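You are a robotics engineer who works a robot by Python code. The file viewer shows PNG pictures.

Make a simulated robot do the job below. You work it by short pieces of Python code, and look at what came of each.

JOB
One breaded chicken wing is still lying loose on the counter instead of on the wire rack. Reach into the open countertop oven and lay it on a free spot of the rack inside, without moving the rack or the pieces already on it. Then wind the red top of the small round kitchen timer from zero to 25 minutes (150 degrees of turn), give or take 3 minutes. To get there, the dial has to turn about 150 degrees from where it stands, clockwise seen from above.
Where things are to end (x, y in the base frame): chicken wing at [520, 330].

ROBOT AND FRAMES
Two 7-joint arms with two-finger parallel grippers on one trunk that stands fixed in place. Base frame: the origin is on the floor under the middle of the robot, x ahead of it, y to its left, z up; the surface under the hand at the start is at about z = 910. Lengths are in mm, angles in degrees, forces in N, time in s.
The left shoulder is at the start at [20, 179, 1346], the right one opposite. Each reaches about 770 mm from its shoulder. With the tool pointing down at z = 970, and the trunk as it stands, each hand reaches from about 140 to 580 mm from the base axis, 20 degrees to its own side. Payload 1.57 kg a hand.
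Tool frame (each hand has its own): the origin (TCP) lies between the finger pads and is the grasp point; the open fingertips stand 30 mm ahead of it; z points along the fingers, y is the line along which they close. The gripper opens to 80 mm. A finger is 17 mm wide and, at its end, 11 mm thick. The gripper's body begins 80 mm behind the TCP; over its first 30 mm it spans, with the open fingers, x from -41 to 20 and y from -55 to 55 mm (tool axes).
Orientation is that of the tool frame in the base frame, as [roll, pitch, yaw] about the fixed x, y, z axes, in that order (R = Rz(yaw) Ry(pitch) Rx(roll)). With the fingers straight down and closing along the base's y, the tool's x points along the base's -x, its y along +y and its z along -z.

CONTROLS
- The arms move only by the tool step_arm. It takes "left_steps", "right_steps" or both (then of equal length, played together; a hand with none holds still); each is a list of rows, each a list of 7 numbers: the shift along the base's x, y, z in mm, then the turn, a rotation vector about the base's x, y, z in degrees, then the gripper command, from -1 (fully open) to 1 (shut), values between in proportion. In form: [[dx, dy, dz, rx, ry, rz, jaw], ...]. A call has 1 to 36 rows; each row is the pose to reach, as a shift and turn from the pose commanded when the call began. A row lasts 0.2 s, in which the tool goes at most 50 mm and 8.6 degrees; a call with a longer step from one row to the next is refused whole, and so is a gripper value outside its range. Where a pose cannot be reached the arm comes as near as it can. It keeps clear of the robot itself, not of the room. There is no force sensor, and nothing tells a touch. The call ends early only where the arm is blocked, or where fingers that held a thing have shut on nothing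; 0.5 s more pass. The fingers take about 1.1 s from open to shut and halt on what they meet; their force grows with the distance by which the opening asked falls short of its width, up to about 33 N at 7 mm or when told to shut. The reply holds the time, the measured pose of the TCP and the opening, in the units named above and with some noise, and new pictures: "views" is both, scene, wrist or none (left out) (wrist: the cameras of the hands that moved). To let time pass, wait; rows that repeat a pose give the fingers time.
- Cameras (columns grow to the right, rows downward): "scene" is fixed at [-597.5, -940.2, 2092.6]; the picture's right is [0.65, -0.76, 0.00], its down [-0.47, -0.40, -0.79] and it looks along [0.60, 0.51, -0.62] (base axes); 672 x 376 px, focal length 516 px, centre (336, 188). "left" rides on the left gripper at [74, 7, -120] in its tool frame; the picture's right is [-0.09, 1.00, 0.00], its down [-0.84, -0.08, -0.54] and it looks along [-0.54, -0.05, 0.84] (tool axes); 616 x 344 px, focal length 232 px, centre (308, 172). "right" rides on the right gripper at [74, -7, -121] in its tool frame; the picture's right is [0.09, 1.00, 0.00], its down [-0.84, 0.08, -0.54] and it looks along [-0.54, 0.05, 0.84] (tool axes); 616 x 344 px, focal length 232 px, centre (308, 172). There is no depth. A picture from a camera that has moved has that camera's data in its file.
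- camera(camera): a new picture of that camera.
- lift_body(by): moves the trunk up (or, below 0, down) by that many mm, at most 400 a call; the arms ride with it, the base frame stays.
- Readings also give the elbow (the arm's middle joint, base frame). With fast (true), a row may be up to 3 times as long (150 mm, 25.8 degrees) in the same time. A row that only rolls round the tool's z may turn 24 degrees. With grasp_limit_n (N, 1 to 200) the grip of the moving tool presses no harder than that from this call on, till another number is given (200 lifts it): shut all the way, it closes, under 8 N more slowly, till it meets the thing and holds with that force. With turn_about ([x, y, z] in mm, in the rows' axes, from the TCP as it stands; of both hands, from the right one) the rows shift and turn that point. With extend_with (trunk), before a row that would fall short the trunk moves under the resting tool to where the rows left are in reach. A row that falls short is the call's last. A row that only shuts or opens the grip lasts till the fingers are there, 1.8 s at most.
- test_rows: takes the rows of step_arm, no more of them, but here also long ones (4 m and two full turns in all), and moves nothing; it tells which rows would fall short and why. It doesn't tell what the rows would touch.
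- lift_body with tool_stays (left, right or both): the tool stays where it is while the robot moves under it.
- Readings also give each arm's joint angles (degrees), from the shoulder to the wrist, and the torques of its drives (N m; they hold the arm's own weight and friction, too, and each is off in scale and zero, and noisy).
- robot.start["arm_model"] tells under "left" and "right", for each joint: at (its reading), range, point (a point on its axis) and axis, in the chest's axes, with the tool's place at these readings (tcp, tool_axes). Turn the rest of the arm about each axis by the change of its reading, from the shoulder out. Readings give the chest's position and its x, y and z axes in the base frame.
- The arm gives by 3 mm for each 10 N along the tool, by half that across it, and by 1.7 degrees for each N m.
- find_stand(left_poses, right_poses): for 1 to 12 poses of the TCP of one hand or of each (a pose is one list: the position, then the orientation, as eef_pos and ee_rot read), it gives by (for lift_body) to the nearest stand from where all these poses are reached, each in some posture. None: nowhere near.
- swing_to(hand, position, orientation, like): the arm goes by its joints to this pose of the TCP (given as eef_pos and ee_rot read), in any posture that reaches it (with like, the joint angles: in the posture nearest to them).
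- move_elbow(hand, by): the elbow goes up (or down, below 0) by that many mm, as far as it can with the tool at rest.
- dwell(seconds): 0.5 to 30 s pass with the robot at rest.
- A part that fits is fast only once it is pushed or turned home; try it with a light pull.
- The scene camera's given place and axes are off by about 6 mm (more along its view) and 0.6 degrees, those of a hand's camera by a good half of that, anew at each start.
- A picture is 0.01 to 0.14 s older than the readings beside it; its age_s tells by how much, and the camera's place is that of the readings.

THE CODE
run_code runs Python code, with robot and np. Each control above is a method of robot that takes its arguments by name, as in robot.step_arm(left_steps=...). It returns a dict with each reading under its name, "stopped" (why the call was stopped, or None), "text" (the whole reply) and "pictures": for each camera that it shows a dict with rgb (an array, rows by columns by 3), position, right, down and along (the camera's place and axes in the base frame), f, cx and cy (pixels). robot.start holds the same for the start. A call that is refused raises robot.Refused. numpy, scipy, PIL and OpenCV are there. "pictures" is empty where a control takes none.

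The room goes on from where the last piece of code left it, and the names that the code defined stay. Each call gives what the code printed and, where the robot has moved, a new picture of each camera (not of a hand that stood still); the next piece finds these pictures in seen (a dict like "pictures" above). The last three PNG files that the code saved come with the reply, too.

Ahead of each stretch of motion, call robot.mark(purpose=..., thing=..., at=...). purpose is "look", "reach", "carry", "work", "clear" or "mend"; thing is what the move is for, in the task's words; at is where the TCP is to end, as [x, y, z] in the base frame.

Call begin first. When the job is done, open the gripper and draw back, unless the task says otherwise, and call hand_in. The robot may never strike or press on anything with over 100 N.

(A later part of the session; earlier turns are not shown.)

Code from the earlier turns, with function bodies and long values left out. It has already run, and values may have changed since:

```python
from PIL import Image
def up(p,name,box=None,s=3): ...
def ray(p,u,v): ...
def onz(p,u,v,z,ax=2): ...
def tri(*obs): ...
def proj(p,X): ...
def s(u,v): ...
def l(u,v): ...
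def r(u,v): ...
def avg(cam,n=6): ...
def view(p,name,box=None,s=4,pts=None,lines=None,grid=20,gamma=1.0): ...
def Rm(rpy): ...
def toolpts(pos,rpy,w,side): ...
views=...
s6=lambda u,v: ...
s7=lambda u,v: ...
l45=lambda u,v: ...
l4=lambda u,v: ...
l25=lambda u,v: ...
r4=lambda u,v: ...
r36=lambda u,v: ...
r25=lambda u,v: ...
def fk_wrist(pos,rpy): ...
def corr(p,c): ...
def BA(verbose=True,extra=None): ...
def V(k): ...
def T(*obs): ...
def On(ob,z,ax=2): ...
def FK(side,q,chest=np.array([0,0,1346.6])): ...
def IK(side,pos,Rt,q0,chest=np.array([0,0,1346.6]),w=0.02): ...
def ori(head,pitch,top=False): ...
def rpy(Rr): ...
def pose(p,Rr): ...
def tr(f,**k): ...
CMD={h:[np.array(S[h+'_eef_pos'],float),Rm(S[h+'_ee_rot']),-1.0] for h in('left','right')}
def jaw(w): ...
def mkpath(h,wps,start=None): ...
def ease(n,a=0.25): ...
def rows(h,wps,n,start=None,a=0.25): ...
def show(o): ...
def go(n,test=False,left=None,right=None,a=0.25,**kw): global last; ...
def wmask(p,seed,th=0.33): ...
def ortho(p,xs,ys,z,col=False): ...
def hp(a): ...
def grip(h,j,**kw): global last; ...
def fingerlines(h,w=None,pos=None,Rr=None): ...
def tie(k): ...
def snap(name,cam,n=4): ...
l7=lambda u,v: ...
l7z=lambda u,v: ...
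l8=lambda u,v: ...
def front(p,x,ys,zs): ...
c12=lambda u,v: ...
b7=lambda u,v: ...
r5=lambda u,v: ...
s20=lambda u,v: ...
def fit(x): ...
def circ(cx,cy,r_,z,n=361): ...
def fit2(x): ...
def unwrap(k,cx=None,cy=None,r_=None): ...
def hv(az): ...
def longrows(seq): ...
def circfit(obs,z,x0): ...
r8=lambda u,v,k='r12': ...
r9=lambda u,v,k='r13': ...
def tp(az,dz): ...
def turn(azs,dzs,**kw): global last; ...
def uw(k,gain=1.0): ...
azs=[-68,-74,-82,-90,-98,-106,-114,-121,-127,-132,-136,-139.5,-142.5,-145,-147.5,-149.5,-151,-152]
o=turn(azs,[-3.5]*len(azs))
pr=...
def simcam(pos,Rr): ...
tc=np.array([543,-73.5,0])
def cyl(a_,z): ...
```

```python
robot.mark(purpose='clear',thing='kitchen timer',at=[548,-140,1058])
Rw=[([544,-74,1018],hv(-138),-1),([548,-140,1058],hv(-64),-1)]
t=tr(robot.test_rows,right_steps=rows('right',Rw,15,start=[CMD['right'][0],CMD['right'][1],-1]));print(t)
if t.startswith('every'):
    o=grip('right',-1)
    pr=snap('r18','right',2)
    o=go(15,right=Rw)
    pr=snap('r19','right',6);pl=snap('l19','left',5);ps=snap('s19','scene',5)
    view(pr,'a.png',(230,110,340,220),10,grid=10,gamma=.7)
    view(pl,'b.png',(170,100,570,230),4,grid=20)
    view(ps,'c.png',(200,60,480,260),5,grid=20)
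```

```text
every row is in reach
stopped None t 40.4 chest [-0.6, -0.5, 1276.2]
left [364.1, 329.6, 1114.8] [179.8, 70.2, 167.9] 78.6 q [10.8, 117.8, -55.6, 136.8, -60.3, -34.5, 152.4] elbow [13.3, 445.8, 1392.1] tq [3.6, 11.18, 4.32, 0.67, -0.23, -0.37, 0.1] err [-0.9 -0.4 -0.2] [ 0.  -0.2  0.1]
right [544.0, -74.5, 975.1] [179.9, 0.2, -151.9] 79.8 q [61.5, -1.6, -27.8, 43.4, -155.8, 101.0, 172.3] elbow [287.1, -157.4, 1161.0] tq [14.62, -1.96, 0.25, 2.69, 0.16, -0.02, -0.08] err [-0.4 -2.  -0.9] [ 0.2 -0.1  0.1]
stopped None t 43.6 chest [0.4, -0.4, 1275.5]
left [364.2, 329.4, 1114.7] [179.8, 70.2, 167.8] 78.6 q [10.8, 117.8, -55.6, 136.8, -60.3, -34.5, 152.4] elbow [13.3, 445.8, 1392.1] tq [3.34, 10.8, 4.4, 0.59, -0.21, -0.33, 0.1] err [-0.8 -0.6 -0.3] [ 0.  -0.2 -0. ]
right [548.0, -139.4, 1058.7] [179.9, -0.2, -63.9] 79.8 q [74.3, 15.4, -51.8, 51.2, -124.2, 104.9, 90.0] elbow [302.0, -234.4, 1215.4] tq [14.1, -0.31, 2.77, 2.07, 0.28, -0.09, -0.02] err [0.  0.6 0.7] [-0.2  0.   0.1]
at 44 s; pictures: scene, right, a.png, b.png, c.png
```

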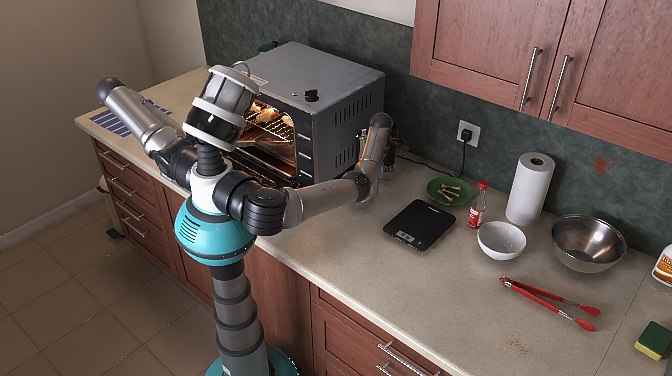

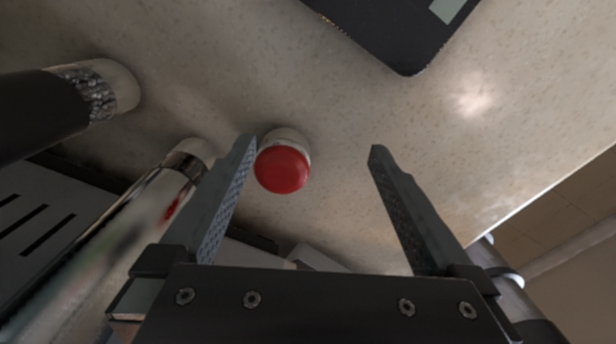

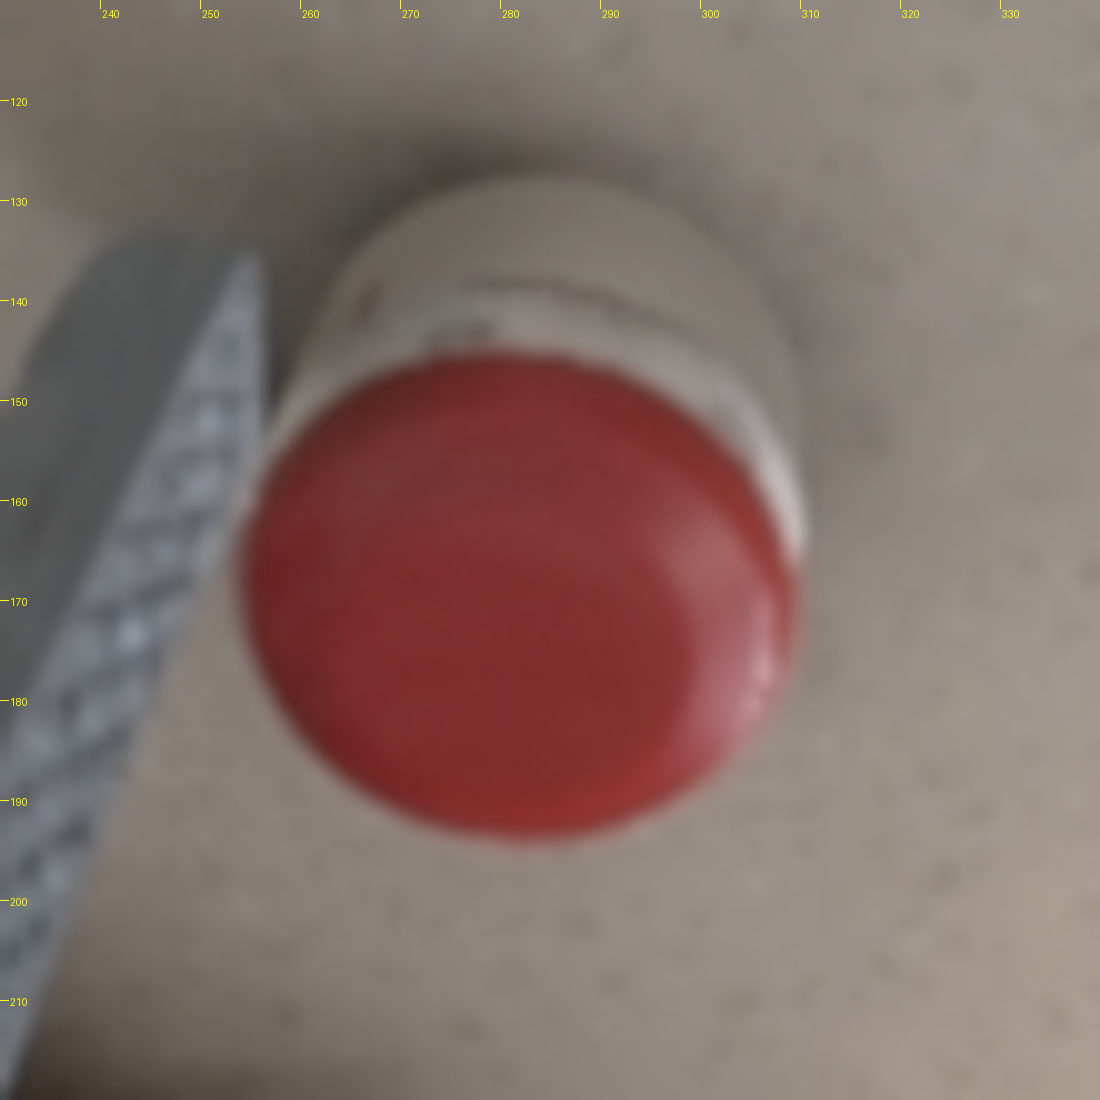

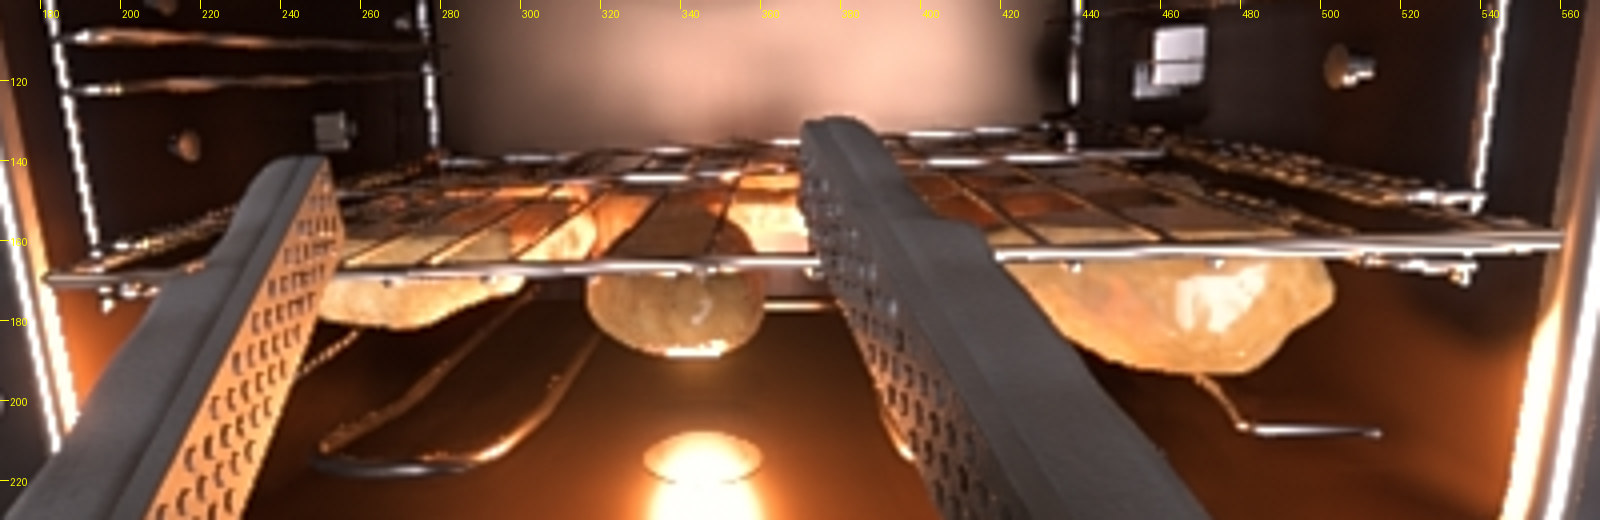

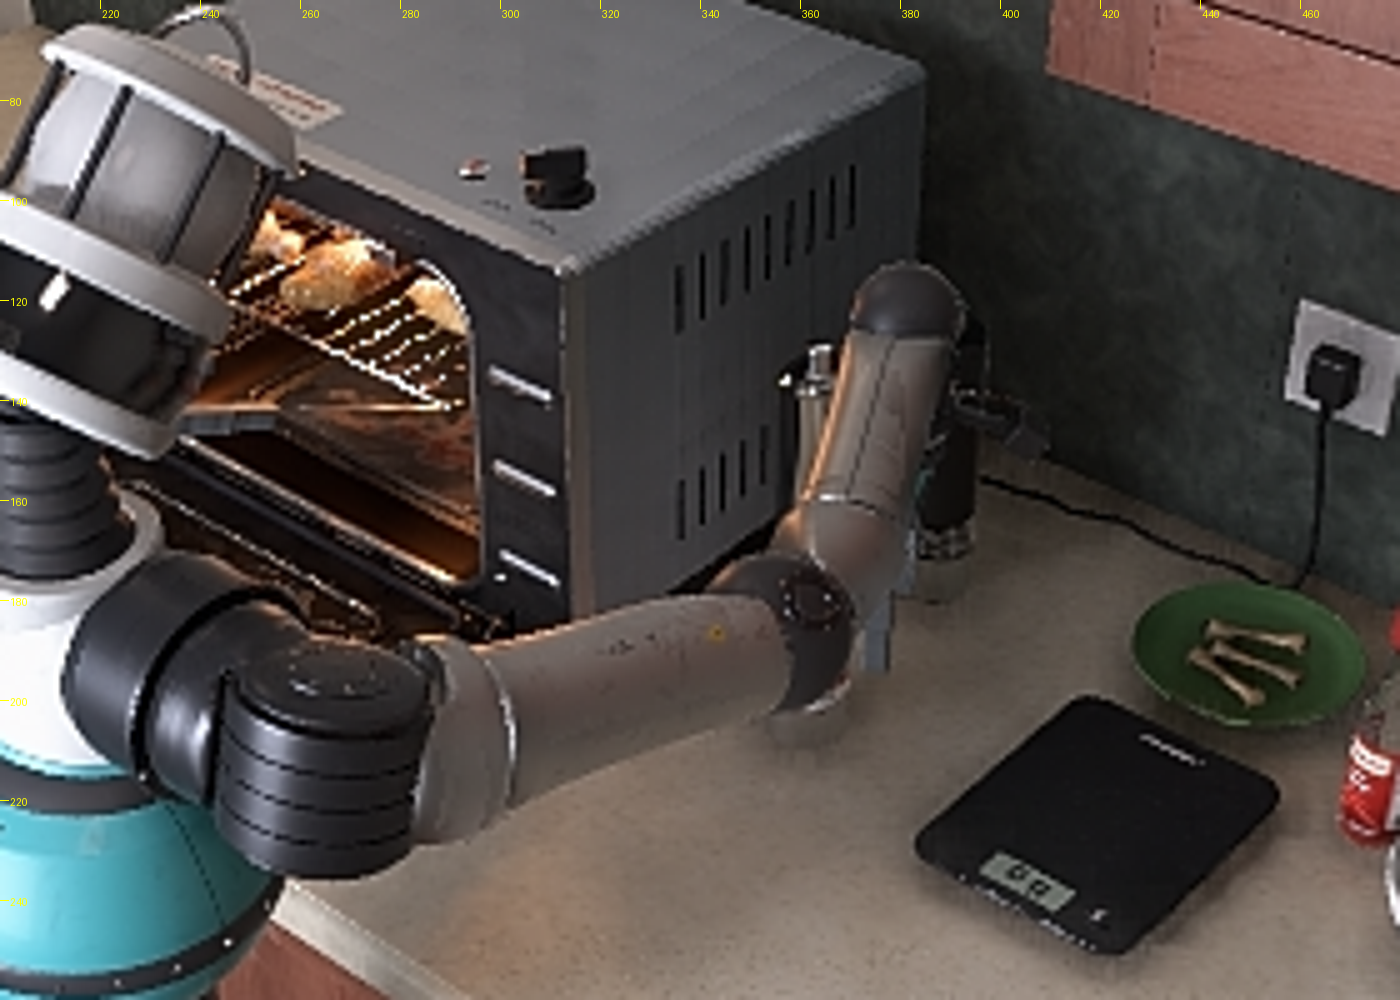

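```python
r10=lambda u,v:('r19',230+u/10,110+v/10)
cc=circfit([r10(*q) for q in[(500,352),(600,365),(700,415),(770,495),(800,600),(400,365),(310,420),(255,500),(240,570)]],959.5,[543,-73,30])[0];print('timer',cc)
def azi(ob,z): q=On(ob,z);return np.degrees(np.arctan2(q[1]-cc[1],q[0]-cc[0]))%360
ap,a20,a10=azi(r10(368,300),938),azi(r10(463,336),955),azi(r10(735,425),955)
print(ap,a20,a10,'minutes',20+(ap-a20)/6,10+(ap-a10)/6)
Image.fromarray(np.clip(np.roll(unwrap('r19',cc[0],cc[1],30.5),-360,1)*1.5,0,255).astype(np.uint8)).save('a.png')
d=np.abs(V('s19')['rgb']-V('s0')['rgb'])
Image.fromarray(np.clip(d*4,0,255).astype(np.uint8)).resize((1344,752)).save('b.png')
Image.fromarray(np.clip(ortho(V('l19'),np.arange(720,430,-.35),np.arange(520,150,-.35),1134,True),0,255).astype(np.uint8)).save('c.png')
```

```text
timer [544.1 -71.2  30.7]
334.72258872188434 310.0887294236326 250.9360903130385 minutes 24.105643216375285 23.964416401474303
at 44 s; pictures: a.png, b.png, c.png
```

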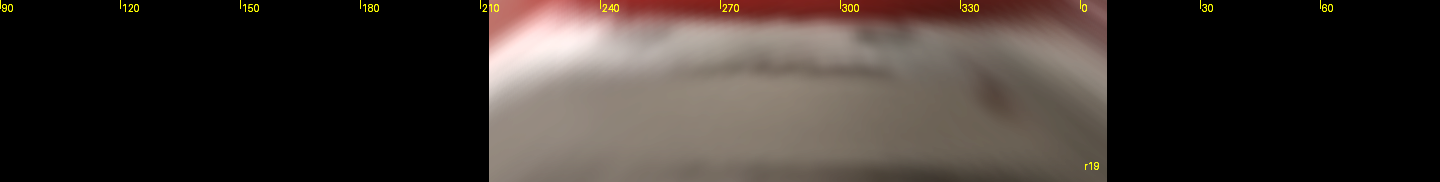

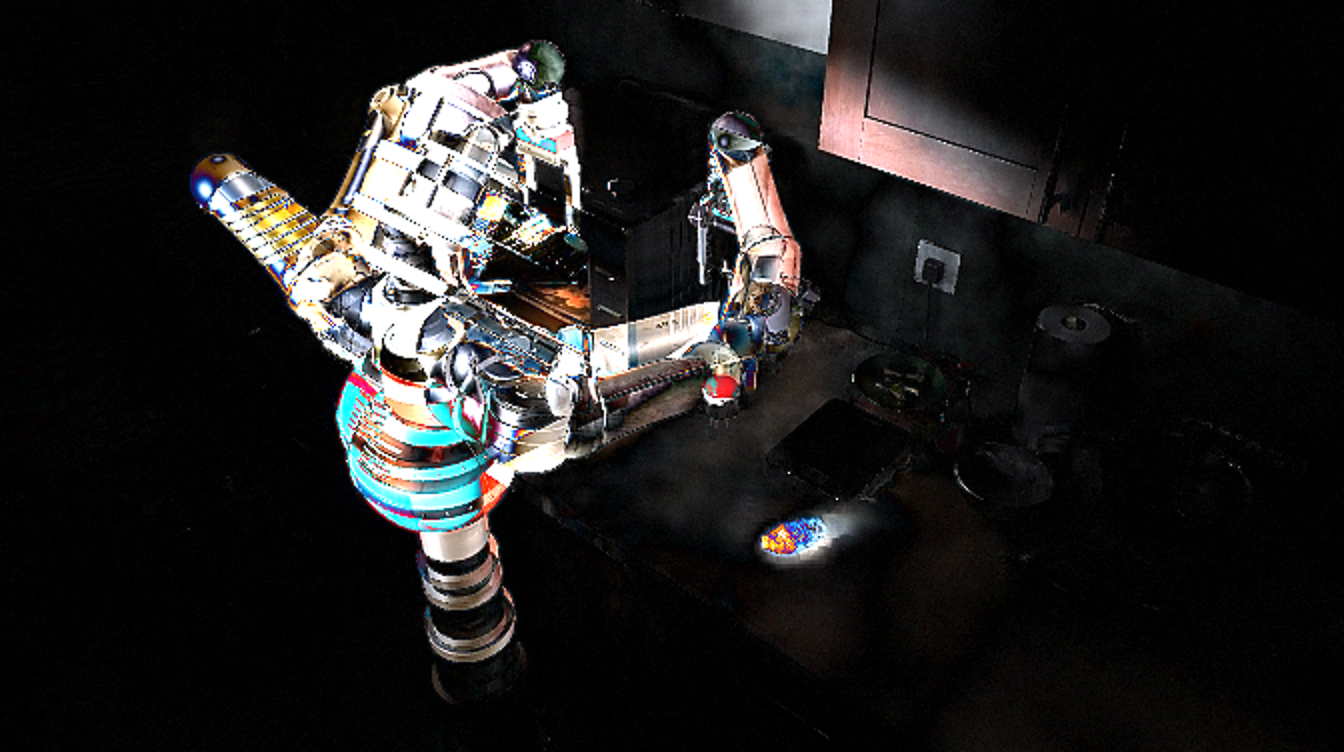

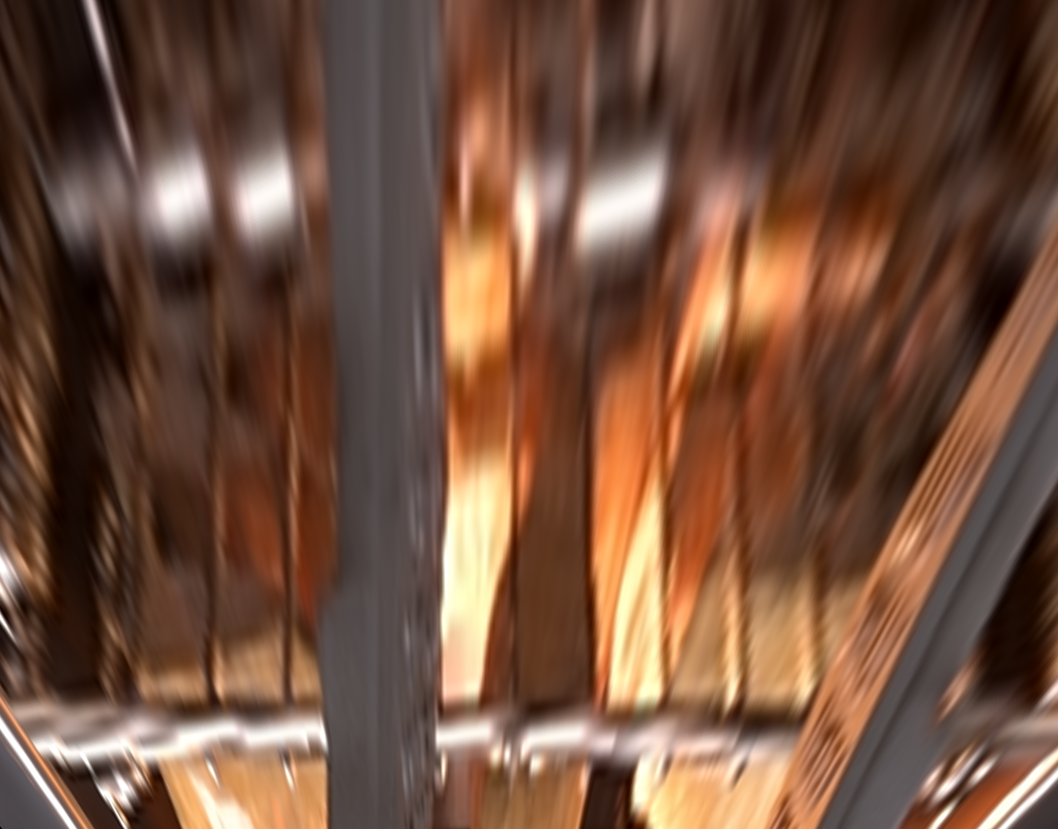

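Request:
hand_in()

```text
Handed in.
```

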